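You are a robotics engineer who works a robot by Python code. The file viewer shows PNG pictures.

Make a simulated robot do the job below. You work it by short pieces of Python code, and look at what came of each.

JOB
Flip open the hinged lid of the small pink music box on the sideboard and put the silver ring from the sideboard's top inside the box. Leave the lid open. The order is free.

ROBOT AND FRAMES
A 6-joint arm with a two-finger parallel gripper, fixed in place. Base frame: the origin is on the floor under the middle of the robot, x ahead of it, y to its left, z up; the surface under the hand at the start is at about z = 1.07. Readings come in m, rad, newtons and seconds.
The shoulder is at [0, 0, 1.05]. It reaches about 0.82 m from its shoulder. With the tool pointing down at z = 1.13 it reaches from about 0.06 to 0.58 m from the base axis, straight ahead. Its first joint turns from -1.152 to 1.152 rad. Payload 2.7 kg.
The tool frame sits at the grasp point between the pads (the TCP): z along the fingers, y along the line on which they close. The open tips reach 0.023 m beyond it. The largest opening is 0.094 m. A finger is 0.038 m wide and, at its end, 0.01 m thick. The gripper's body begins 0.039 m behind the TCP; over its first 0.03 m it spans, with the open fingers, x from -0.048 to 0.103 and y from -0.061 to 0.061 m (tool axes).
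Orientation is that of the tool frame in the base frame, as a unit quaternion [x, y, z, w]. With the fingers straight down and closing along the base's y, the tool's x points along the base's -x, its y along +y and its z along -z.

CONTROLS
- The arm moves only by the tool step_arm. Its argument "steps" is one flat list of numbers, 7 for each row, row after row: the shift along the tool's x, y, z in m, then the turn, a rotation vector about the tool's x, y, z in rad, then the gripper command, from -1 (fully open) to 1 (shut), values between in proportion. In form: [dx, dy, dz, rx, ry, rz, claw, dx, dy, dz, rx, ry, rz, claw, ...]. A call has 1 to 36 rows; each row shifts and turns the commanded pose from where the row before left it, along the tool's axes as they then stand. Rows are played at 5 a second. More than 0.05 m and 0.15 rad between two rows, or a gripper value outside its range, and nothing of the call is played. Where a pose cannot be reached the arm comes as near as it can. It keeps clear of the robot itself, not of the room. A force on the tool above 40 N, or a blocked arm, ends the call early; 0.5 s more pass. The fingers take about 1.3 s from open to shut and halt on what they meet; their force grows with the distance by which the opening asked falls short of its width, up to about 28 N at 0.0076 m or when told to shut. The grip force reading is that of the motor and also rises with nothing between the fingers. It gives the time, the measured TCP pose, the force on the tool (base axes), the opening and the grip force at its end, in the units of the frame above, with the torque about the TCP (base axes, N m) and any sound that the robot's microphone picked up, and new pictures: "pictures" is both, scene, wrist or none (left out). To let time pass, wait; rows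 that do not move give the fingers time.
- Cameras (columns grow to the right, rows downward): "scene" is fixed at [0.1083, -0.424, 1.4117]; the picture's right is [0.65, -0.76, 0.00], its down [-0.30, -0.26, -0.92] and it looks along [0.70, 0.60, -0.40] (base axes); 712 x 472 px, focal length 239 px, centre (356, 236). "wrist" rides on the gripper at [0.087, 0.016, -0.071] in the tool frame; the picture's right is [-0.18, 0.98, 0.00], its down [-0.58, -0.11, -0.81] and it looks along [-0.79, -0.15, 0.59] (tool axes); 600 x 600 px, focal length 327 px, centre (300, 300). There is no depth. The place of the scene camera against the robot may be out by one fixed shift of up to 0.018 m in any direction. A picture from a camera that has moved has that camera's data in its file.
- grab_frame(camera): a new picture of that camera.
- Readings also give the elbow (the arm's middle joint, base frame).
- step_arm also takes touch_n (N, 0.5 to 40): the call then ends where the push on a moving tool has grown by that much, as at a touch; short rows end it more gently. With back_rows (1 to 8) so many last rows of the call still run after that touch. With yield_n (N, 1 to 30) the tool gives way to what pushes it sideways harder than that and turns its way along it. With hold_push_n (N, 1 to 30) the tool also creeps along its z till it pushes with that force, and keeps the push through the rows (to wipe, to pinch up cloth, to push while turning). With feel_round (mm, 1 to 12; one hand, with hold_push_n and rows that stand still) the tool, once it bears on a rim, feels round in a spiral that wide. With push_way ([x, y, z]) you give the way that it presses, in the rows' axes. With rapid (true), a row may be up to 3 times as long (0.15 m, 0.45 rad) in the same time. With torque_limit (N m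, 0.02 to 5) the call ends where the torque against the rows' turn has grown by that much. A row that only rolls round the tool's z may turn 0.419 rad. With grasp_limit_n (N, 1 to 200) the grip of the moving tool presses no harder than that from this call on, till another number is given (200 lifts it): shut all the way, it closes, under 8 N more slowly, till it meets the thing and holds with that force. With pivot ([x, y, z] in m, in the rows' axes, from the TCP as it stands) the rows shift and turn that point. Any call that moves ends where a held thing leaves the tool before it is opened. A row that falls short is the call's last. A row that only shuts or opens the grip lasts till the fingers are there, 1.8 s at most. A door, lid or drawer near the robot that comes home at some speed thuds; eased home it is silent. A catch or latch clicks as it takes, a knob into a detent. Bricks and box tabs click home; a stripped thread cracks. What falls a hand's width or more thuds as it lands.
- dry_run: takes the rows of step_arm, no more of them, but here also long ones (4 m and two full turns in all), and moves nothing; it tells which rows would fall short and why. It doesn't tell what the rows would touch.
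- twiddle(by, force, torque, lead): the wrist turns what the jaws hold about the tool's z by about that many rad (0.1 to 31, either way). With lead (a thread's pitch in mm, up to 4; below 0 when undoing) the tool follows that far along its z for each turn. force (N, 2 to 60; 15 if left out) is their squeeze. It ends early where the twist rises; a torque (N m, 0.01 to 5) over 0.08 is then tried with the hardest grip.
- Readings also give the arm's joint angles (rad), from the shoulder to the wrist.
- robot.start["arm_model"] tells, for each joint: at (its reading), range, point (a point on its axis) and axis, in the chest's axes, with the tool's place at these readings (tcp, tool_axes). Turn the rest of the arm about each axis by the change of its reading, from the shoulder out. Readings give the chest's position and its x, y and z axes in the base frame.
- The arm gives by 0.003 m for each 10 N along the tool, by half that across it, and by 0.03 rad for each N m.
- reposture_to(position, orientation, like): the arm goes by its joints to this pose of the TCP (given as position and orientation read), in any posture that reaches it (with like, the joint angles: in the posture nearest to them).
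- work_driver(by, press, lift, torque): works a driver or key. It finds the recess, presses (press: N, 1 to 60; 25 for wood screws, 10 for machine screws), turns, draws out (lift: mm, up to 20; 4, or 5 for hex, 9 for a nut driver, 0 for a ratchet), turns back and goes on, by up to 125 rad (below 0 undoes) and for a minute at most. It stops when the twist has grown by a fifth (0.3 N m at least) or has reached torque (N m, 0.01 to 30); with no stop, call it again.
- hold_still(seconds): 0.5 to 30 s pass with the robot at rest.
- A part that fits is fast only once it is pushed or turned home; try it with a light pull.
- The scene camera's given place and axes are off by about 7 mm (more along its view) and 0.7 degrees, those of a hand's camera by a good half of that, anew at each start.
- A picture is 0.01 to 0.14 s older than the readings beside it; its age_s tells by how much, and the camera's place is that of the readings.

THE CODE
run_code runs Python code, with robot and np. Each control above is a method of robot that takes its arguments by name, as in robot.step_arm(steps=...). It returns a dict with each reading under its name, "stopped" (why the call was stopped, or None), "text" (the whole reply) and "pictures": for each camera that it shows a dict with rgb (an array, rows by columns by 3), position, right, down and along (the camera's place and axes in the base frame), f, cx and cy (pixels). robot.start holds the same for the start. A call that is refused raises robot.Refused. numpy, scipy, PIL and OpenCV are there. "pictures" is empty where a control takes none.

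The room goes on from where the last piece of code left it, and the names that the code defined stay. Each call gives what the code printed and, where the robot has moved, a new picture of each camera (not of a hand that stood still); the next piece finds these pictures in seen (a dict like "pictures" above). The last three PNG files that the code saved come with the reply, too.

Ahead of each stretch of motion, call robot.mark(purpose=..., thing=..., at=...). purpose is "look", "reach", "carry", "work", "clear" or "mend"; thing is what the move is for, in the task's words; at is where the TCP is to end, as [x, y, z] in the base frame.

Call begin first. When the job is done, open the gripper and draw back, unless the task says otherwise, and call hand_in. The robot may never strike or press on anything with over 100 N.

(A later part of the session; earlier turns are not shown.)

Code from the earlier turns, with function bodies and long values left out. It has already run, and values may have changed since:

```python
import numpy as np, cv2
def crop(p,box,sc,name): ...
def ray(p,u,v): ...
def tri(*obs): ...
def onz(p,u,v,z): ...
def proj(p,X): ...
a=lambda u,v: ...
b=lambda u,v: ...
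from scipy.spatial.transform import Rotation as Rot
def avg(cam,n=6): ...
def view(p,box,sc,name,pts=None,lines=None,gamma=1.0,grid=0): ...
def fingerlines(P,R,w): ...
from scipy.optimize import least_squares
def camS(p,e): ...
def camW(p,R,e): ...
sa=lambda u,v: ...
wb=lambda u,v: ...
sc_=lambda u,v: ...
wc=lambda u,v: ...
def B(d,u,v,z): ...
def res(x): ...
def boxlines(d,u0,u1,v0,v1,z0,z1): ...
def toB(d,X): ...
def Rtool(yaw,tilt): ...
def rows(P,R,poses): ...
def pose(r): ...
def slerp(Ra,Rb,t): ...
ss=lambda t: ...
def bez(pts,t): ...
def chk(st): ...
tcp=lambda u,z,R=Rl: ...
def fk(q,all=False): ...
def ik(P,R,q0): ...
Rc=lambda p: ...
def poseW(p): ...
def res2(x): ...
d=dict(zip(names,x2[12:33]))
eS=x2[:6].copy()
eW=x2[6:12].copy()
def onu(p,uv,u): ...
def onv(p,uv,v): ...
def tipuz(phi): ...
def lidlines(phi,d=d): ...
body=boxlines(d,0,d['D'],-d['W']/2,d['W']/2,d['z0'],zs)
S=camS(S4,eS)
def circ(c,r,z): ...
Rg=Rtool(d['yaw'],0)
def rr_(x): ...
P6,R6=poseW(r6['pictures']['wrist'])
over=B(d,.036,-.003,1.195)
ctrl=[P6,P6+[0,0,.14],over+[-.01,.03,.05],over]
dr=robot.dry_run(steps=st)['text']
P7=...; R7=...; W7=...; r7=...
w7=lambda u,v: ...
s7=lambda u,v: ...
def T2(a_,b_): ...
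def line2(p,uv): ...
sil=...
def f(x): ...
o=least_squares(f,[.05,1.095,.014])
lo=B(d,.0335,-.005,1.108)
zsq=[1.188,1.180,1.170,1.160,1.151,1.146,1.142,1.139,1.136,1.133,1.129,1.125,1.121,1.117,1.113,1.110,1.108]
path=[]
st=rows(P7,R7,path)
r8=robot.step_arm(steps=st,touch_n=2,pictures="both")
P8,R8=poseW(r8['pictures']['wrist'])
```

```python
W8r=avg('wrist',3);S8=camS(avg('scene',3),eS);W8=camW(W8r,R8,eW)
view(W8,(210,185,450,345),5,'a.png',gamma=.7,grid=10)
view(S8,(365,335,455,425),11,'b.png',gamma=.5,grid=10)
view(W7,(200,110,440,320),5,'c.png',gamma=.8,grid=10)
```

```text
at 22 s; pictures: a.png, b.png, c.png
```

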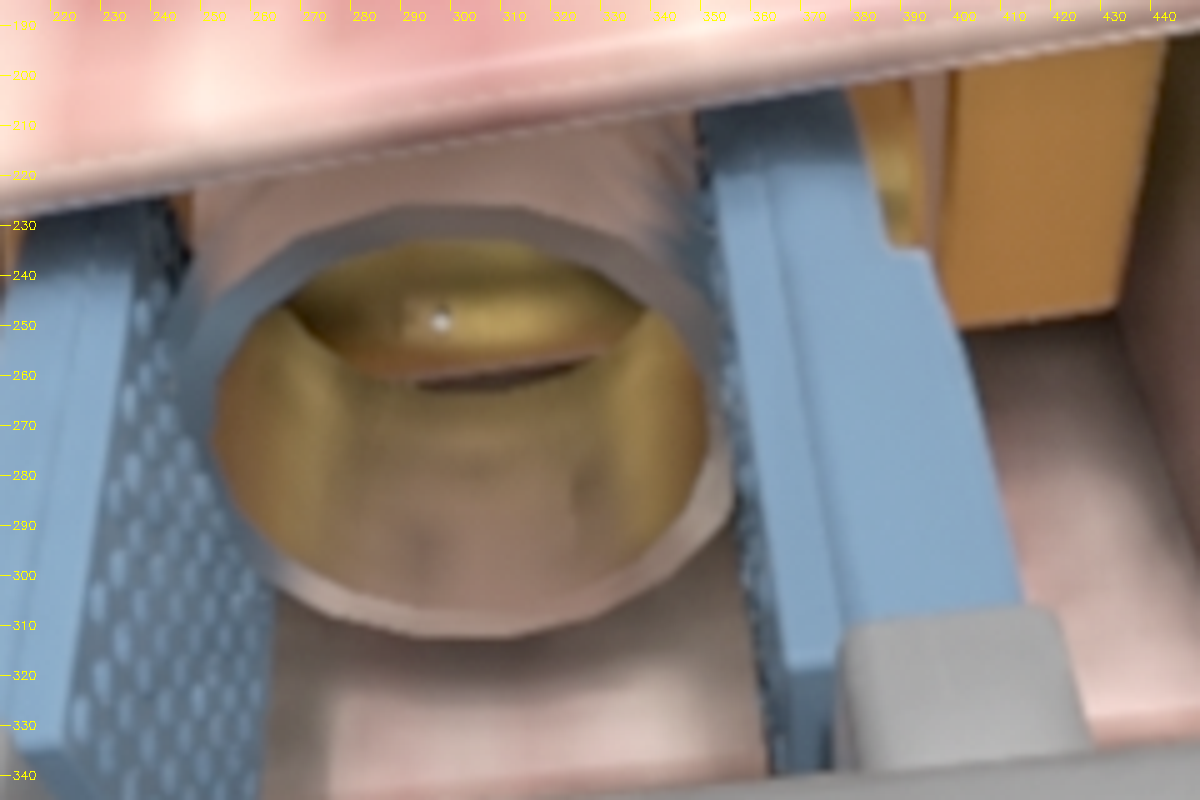

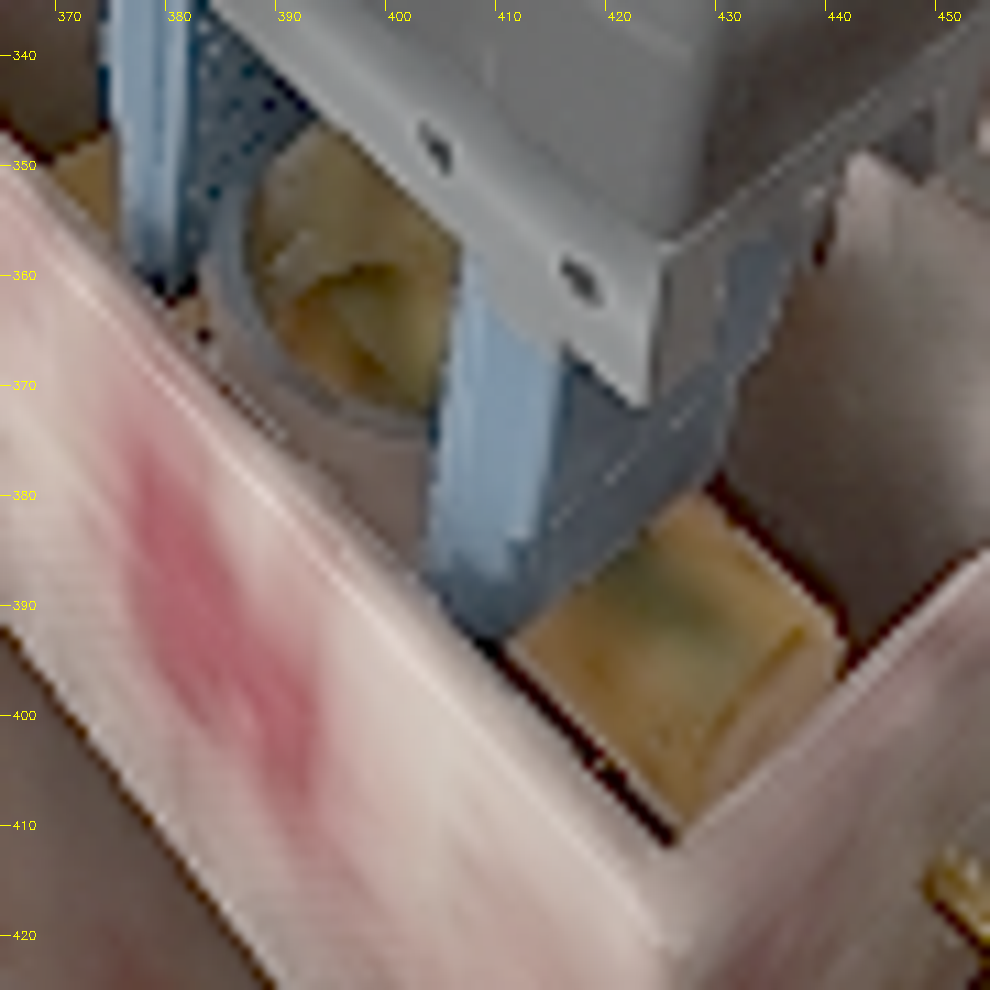

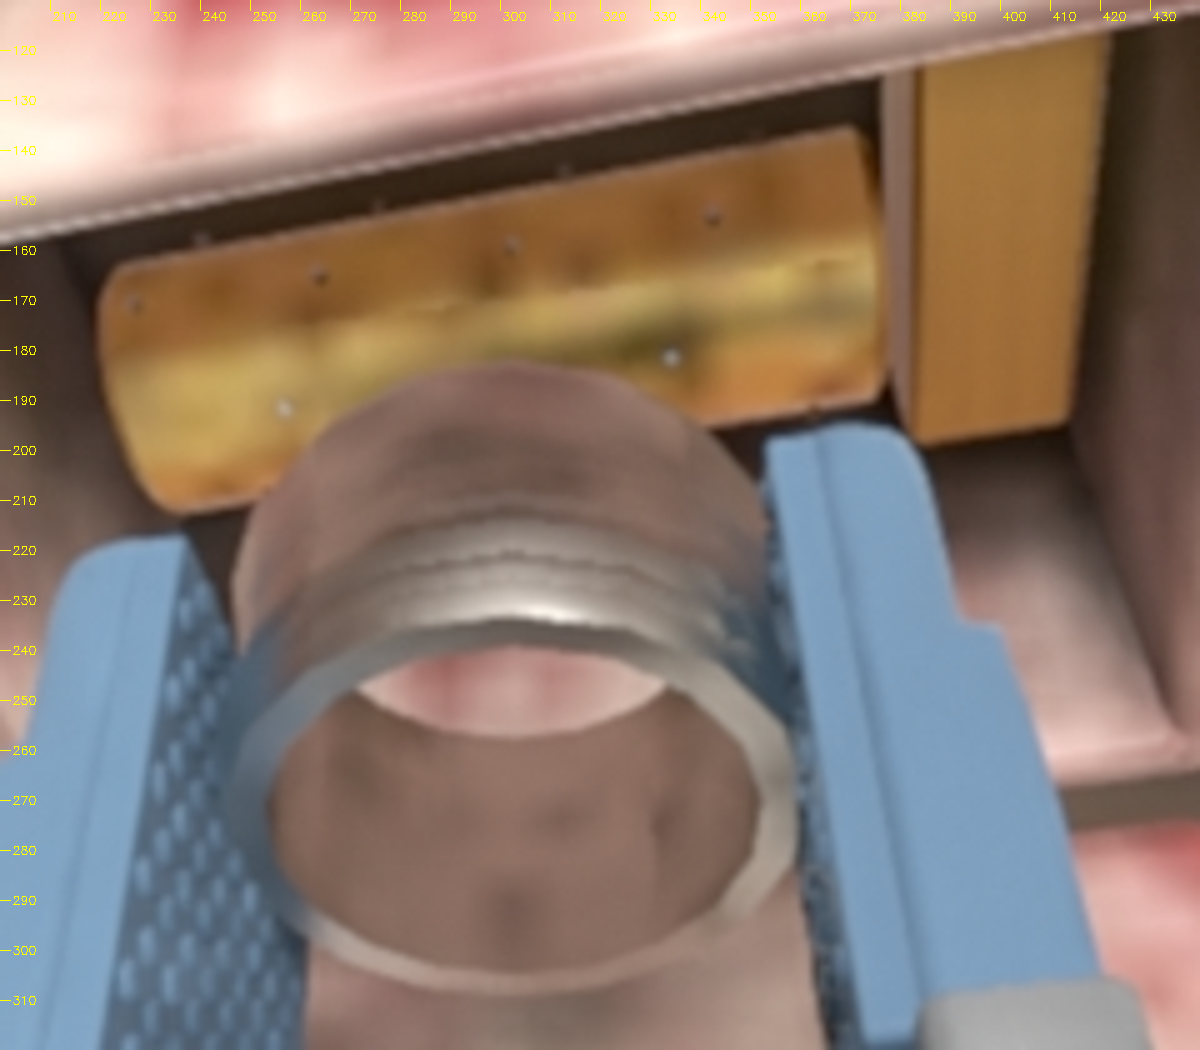

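```python
from scipy.spatial import cKDTree
def ringcirc(x,r,off,n=720):
    th=x[3];nn=np.array([-np.sin(th),0,np.cos(th)]);t=np.array([np.cos(th),0,np.sin(th)]);a_=np.linspace(0,2*np.pi,n)
    Q=x[:3]+off*nn+r*(np.cos(a_)[:,None]*t+np.sin(a_)[:,None]*np.array([0,1,0]));return np.array([B(d,*q) for q in Q])
def dist(p,C,uvs):
    U=proj(p,C);out=[]
    for uv in uvs:
        i=min(np.argmin(np.linalg.norm(U-uv,axis=1)),len(U)-2);t=U[i+1]-U[i];t/=np.linalg.norm(t);e=np.array(uv)-U[i];out.append(t[0]*e[1]-t[1]*e[0])
    return out
c7=lambda l:[(200+u/5,110+v/5) for u,v in l];c8=lambda l:[(210+u/5,185+v/5) for u,v in l];cs=lambda l:[(365+u/11,335+v/11) for u,v in l]
def f(x):
    a7=np.r_[x[:3],0];a8=x[3:7];ro=.0218;ri,h=x[7:9]
    r=dist(W7,ringcirc(a7,ro,h/2),c7([(510,618),(510,993),(798,810),(222,810),(690,665),(330,675),(690,950),(340,958)]))
    r+=dist(W7,ringcirc(a7,ri,h/2),c7([(510,646),(510,971),(762,810),(268,815)]))
    r+=dist(W7,ringcirc(a7,ri,-h/2),c7([(510,738),(355,685),(668,683)]))+dist(W7,ringcirc(a7,ro,-h/2),c7([(510,362),(340,425),(680,415)]))
    r+=dist(W8,ringcirc(a8,ro,h/2),c8([(455,204),(455,638),(290,245),(620,240),(660,582),(290,595)]))
    r+=dist(W8,ringcirc(a8,ri,h/2),c8([(455,238),(455,610),(708,420),(213,420)]))+dist(W8,ringcirc(a8,ri,-h/2),c8([(470,392),(290,305),(645,315)]))
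    r+=list(2*np.array(dist(S8,ringcirc(a8,ri,h/2),cs([(245,240),(275,335),(350,398),(420,408),(280,155)]))))
    return r
o=least_squares(f,[.036,-.003,1.177,.035,-.005,1.134,.17,.019,.026],diff_step=1e-4);print(o.x,o.fun.round(1))
a8=o.x[3:7];h=o.x[8]
top=np.array([toB(d,q) for q in ringcirc(a8,.0218,h/2)]);bot=np.array([toB(d,q) for q in ringcirc(a8,.0218,-h/2)])
print('top ring u,z',top[:,0].min(),top[:,2].min(),top[:,2].max(),'bottom',bot[:,2].min(),bot[:,2].max())
print('front inner edge',toB(d,onz(W8,210+500/5,185+135/5,1.1435)))
print('block',toB(d,tri((W7,200+1070/5,110+422/5),(W8,210+1115/5,185+310/5),(S,*s7(355,228)))[0]))
```

```text
[ 0.0379 -0.0042  1.1723  0.0343 -0.0049  1.1331  0.0959  0.0188  0.0282] [ 0.1 -0.2 -0.1  1.3 -1.2 -2.  -0.5  0.3  1.1 -0.7  0.6 -0.1  0.1 -0.1
 -0.2  1.  -0.7  0.3 -0.7  0.  -0.9 -1.2 -0.6 -0.3  0.1 -1.  -2.6 -1.5
  1.4 -1.   0.5  1.5  1.8  1.8 -0.1  0.9]
top ring u,z 0.011266141877439515 1.1450257960468697 1.1492023156502296 bottom 1.1169134338837616 1.1210899534871215
front inner edge [0.0083 0.0022 1.1435]
block [0.0724 0.0561 1.1046]
at 22 s; pictures: none, as the robot has not moved
```

```python
end=B(d,.005,0.0,1.27)
ctrl=[P8,P8+[0,0,.05],P8+[0,0,.09],end]
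ts=np.linspace(0,1,10)[1:]
path=[(P8,R8,-.3)]+[(bez(ctrl,ss(t)),slerp(R8,Rg,t),float(-.3-.7*ss((t-.56)/.44))) for t in ts]
st=rows(P8,R8,path);st[:6]=[0.]*6;chk(st)
robot.mark(purpose="clear",thing="silver ring",at=[float(v) for v in end])
r9=robot.step_arm(steps=st,pictures="both");print(r9['text'])
P9,R9=poseW(r9['pictures']['wrist'])
S9=camS(avg('scene',3),eS);W9=camW(avg('wrist',3),R9,eW)
view(W9,(150,60,450,340),3.6,'a.png',gamma=.7)
view(S9,(320,230,540,472),4.4,'b.png',gamma=.6,lines=body+lidlines(101))
```

```text
rows 10 max shift 0.0205 max turn 0.0
time: 24.6
position: [0.2923, -0.2932, 1.2696]
orientation: [0.118, 0.993, 0.001, 0.001]
contact_force: [-0.8, -0.3, 0.7]
ft_torque: [-0.04, -0.02, -0.01]
gripper_width: 0.094
gripper_force: 0.1
joint angles: [0.672, 0.234, 0.0, 1.15, 0.002, 1.756, -0.435]
elbow: [0.0778, -0.0612, 1.3556]
joints allow a turn about the tool's z of: [3.316, -2.443]
chest position: [0.0002, -0.0004, 1.0496]
chest axes: [[1.0, 0.0, 0.0], [0.0, 1.0, 0.0], [0.0, 0.0, 1.0]]
at 25 s; pictures: scene, wrist, a.png, b.png
```

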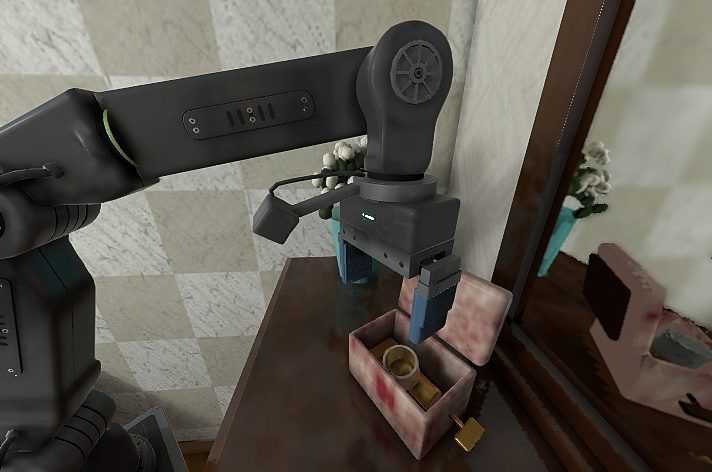

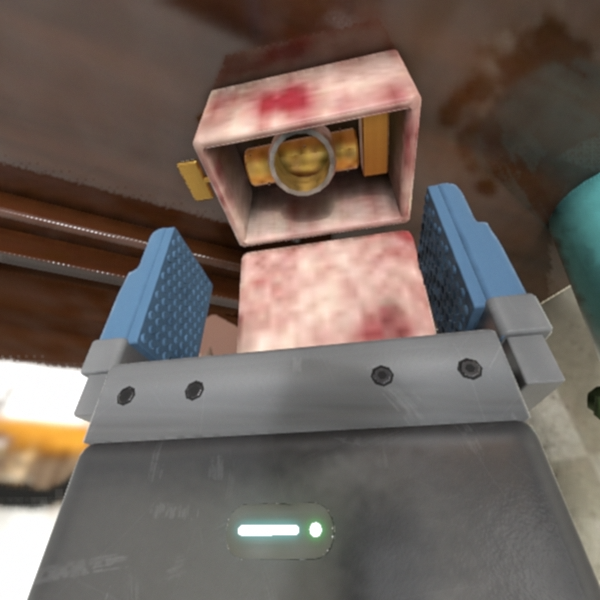

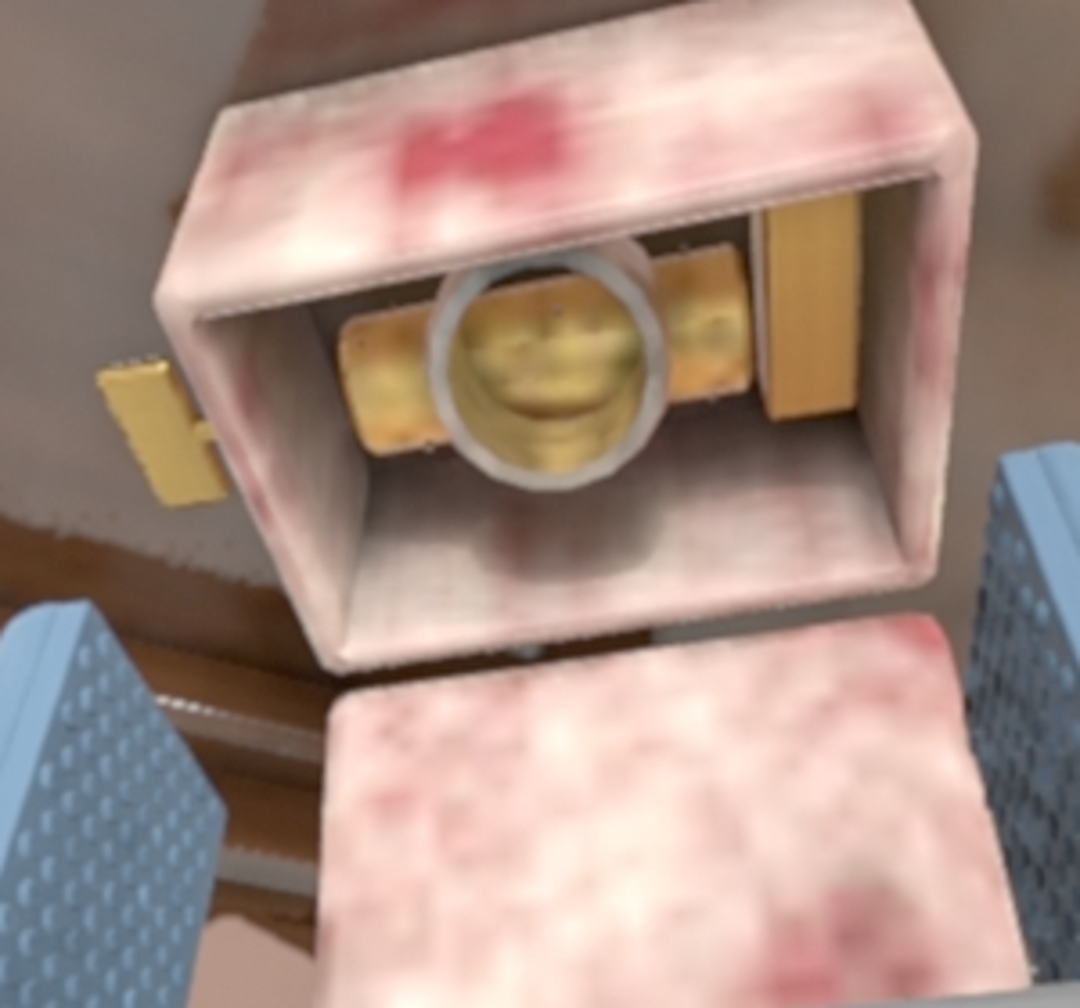

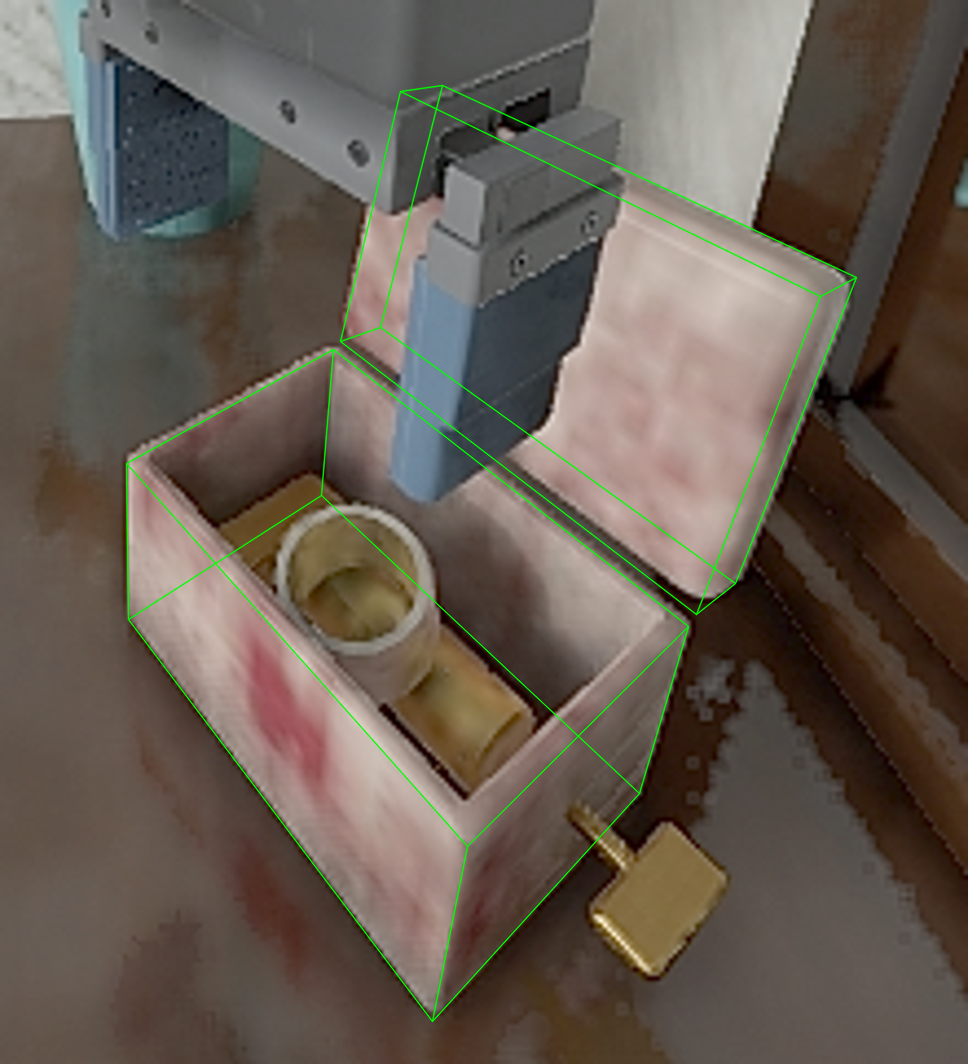

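```python
c9=lambda l:[(150+u/3.6,60+v/3.6) for u,v in l];cs9=lambda l:[(320+u/4.4,230+v/4.4) for u,v in l]
def f(x):
    return dist(W9,ringcirc(x,.0218,.0135),c9([(550,492),(428,370),(668,370),(540,252),(462,455),(635,455)]))+list(2*np.array(dist(S9,ringcirc(x,.0218,.0135),cs9([(355,505),(276,575),(360,653),(435,580)]))))+dist(W9,ringcirc(x,.0188,-.0135),c9([(550,418)]))
o=least_squares(f,[.034,-.005,1.131,.35],diff_step=1e-4);print(o.x,o.fun.round(1),'top',ringcirc(o.x,.0218,.0135)[:,2].max())
import time;time.sleep(2.5)
p=robot.grab_frame(camera='wrist')['pictures']['wrist']
print('change',np.abs(cv2.blur(p['rgb'],(3,3)).astype(float)-cv2.blur(W9['rgb'],(3,3)))[110:330,220:420].mean())
view(p,(150,60,450,340),2.5,'a.png',gamma=.7)
```

```text
[ 0.0321 -0.0052  1.133   0.1962] [ 1.  -0.2 -0.  -2.6  0.7  0.8 -1.5  2.2  1.4 -1.5  0.1] top 1.1505033210490345
change 8.691454545454546
at 25 s; pictures: a.png
```

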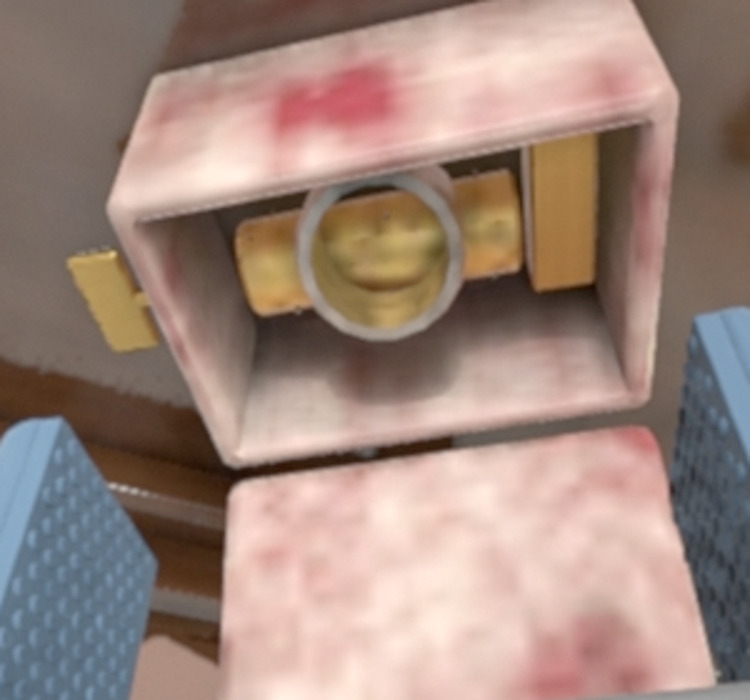

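Request:
hand_in()

```text
Handed in.
```

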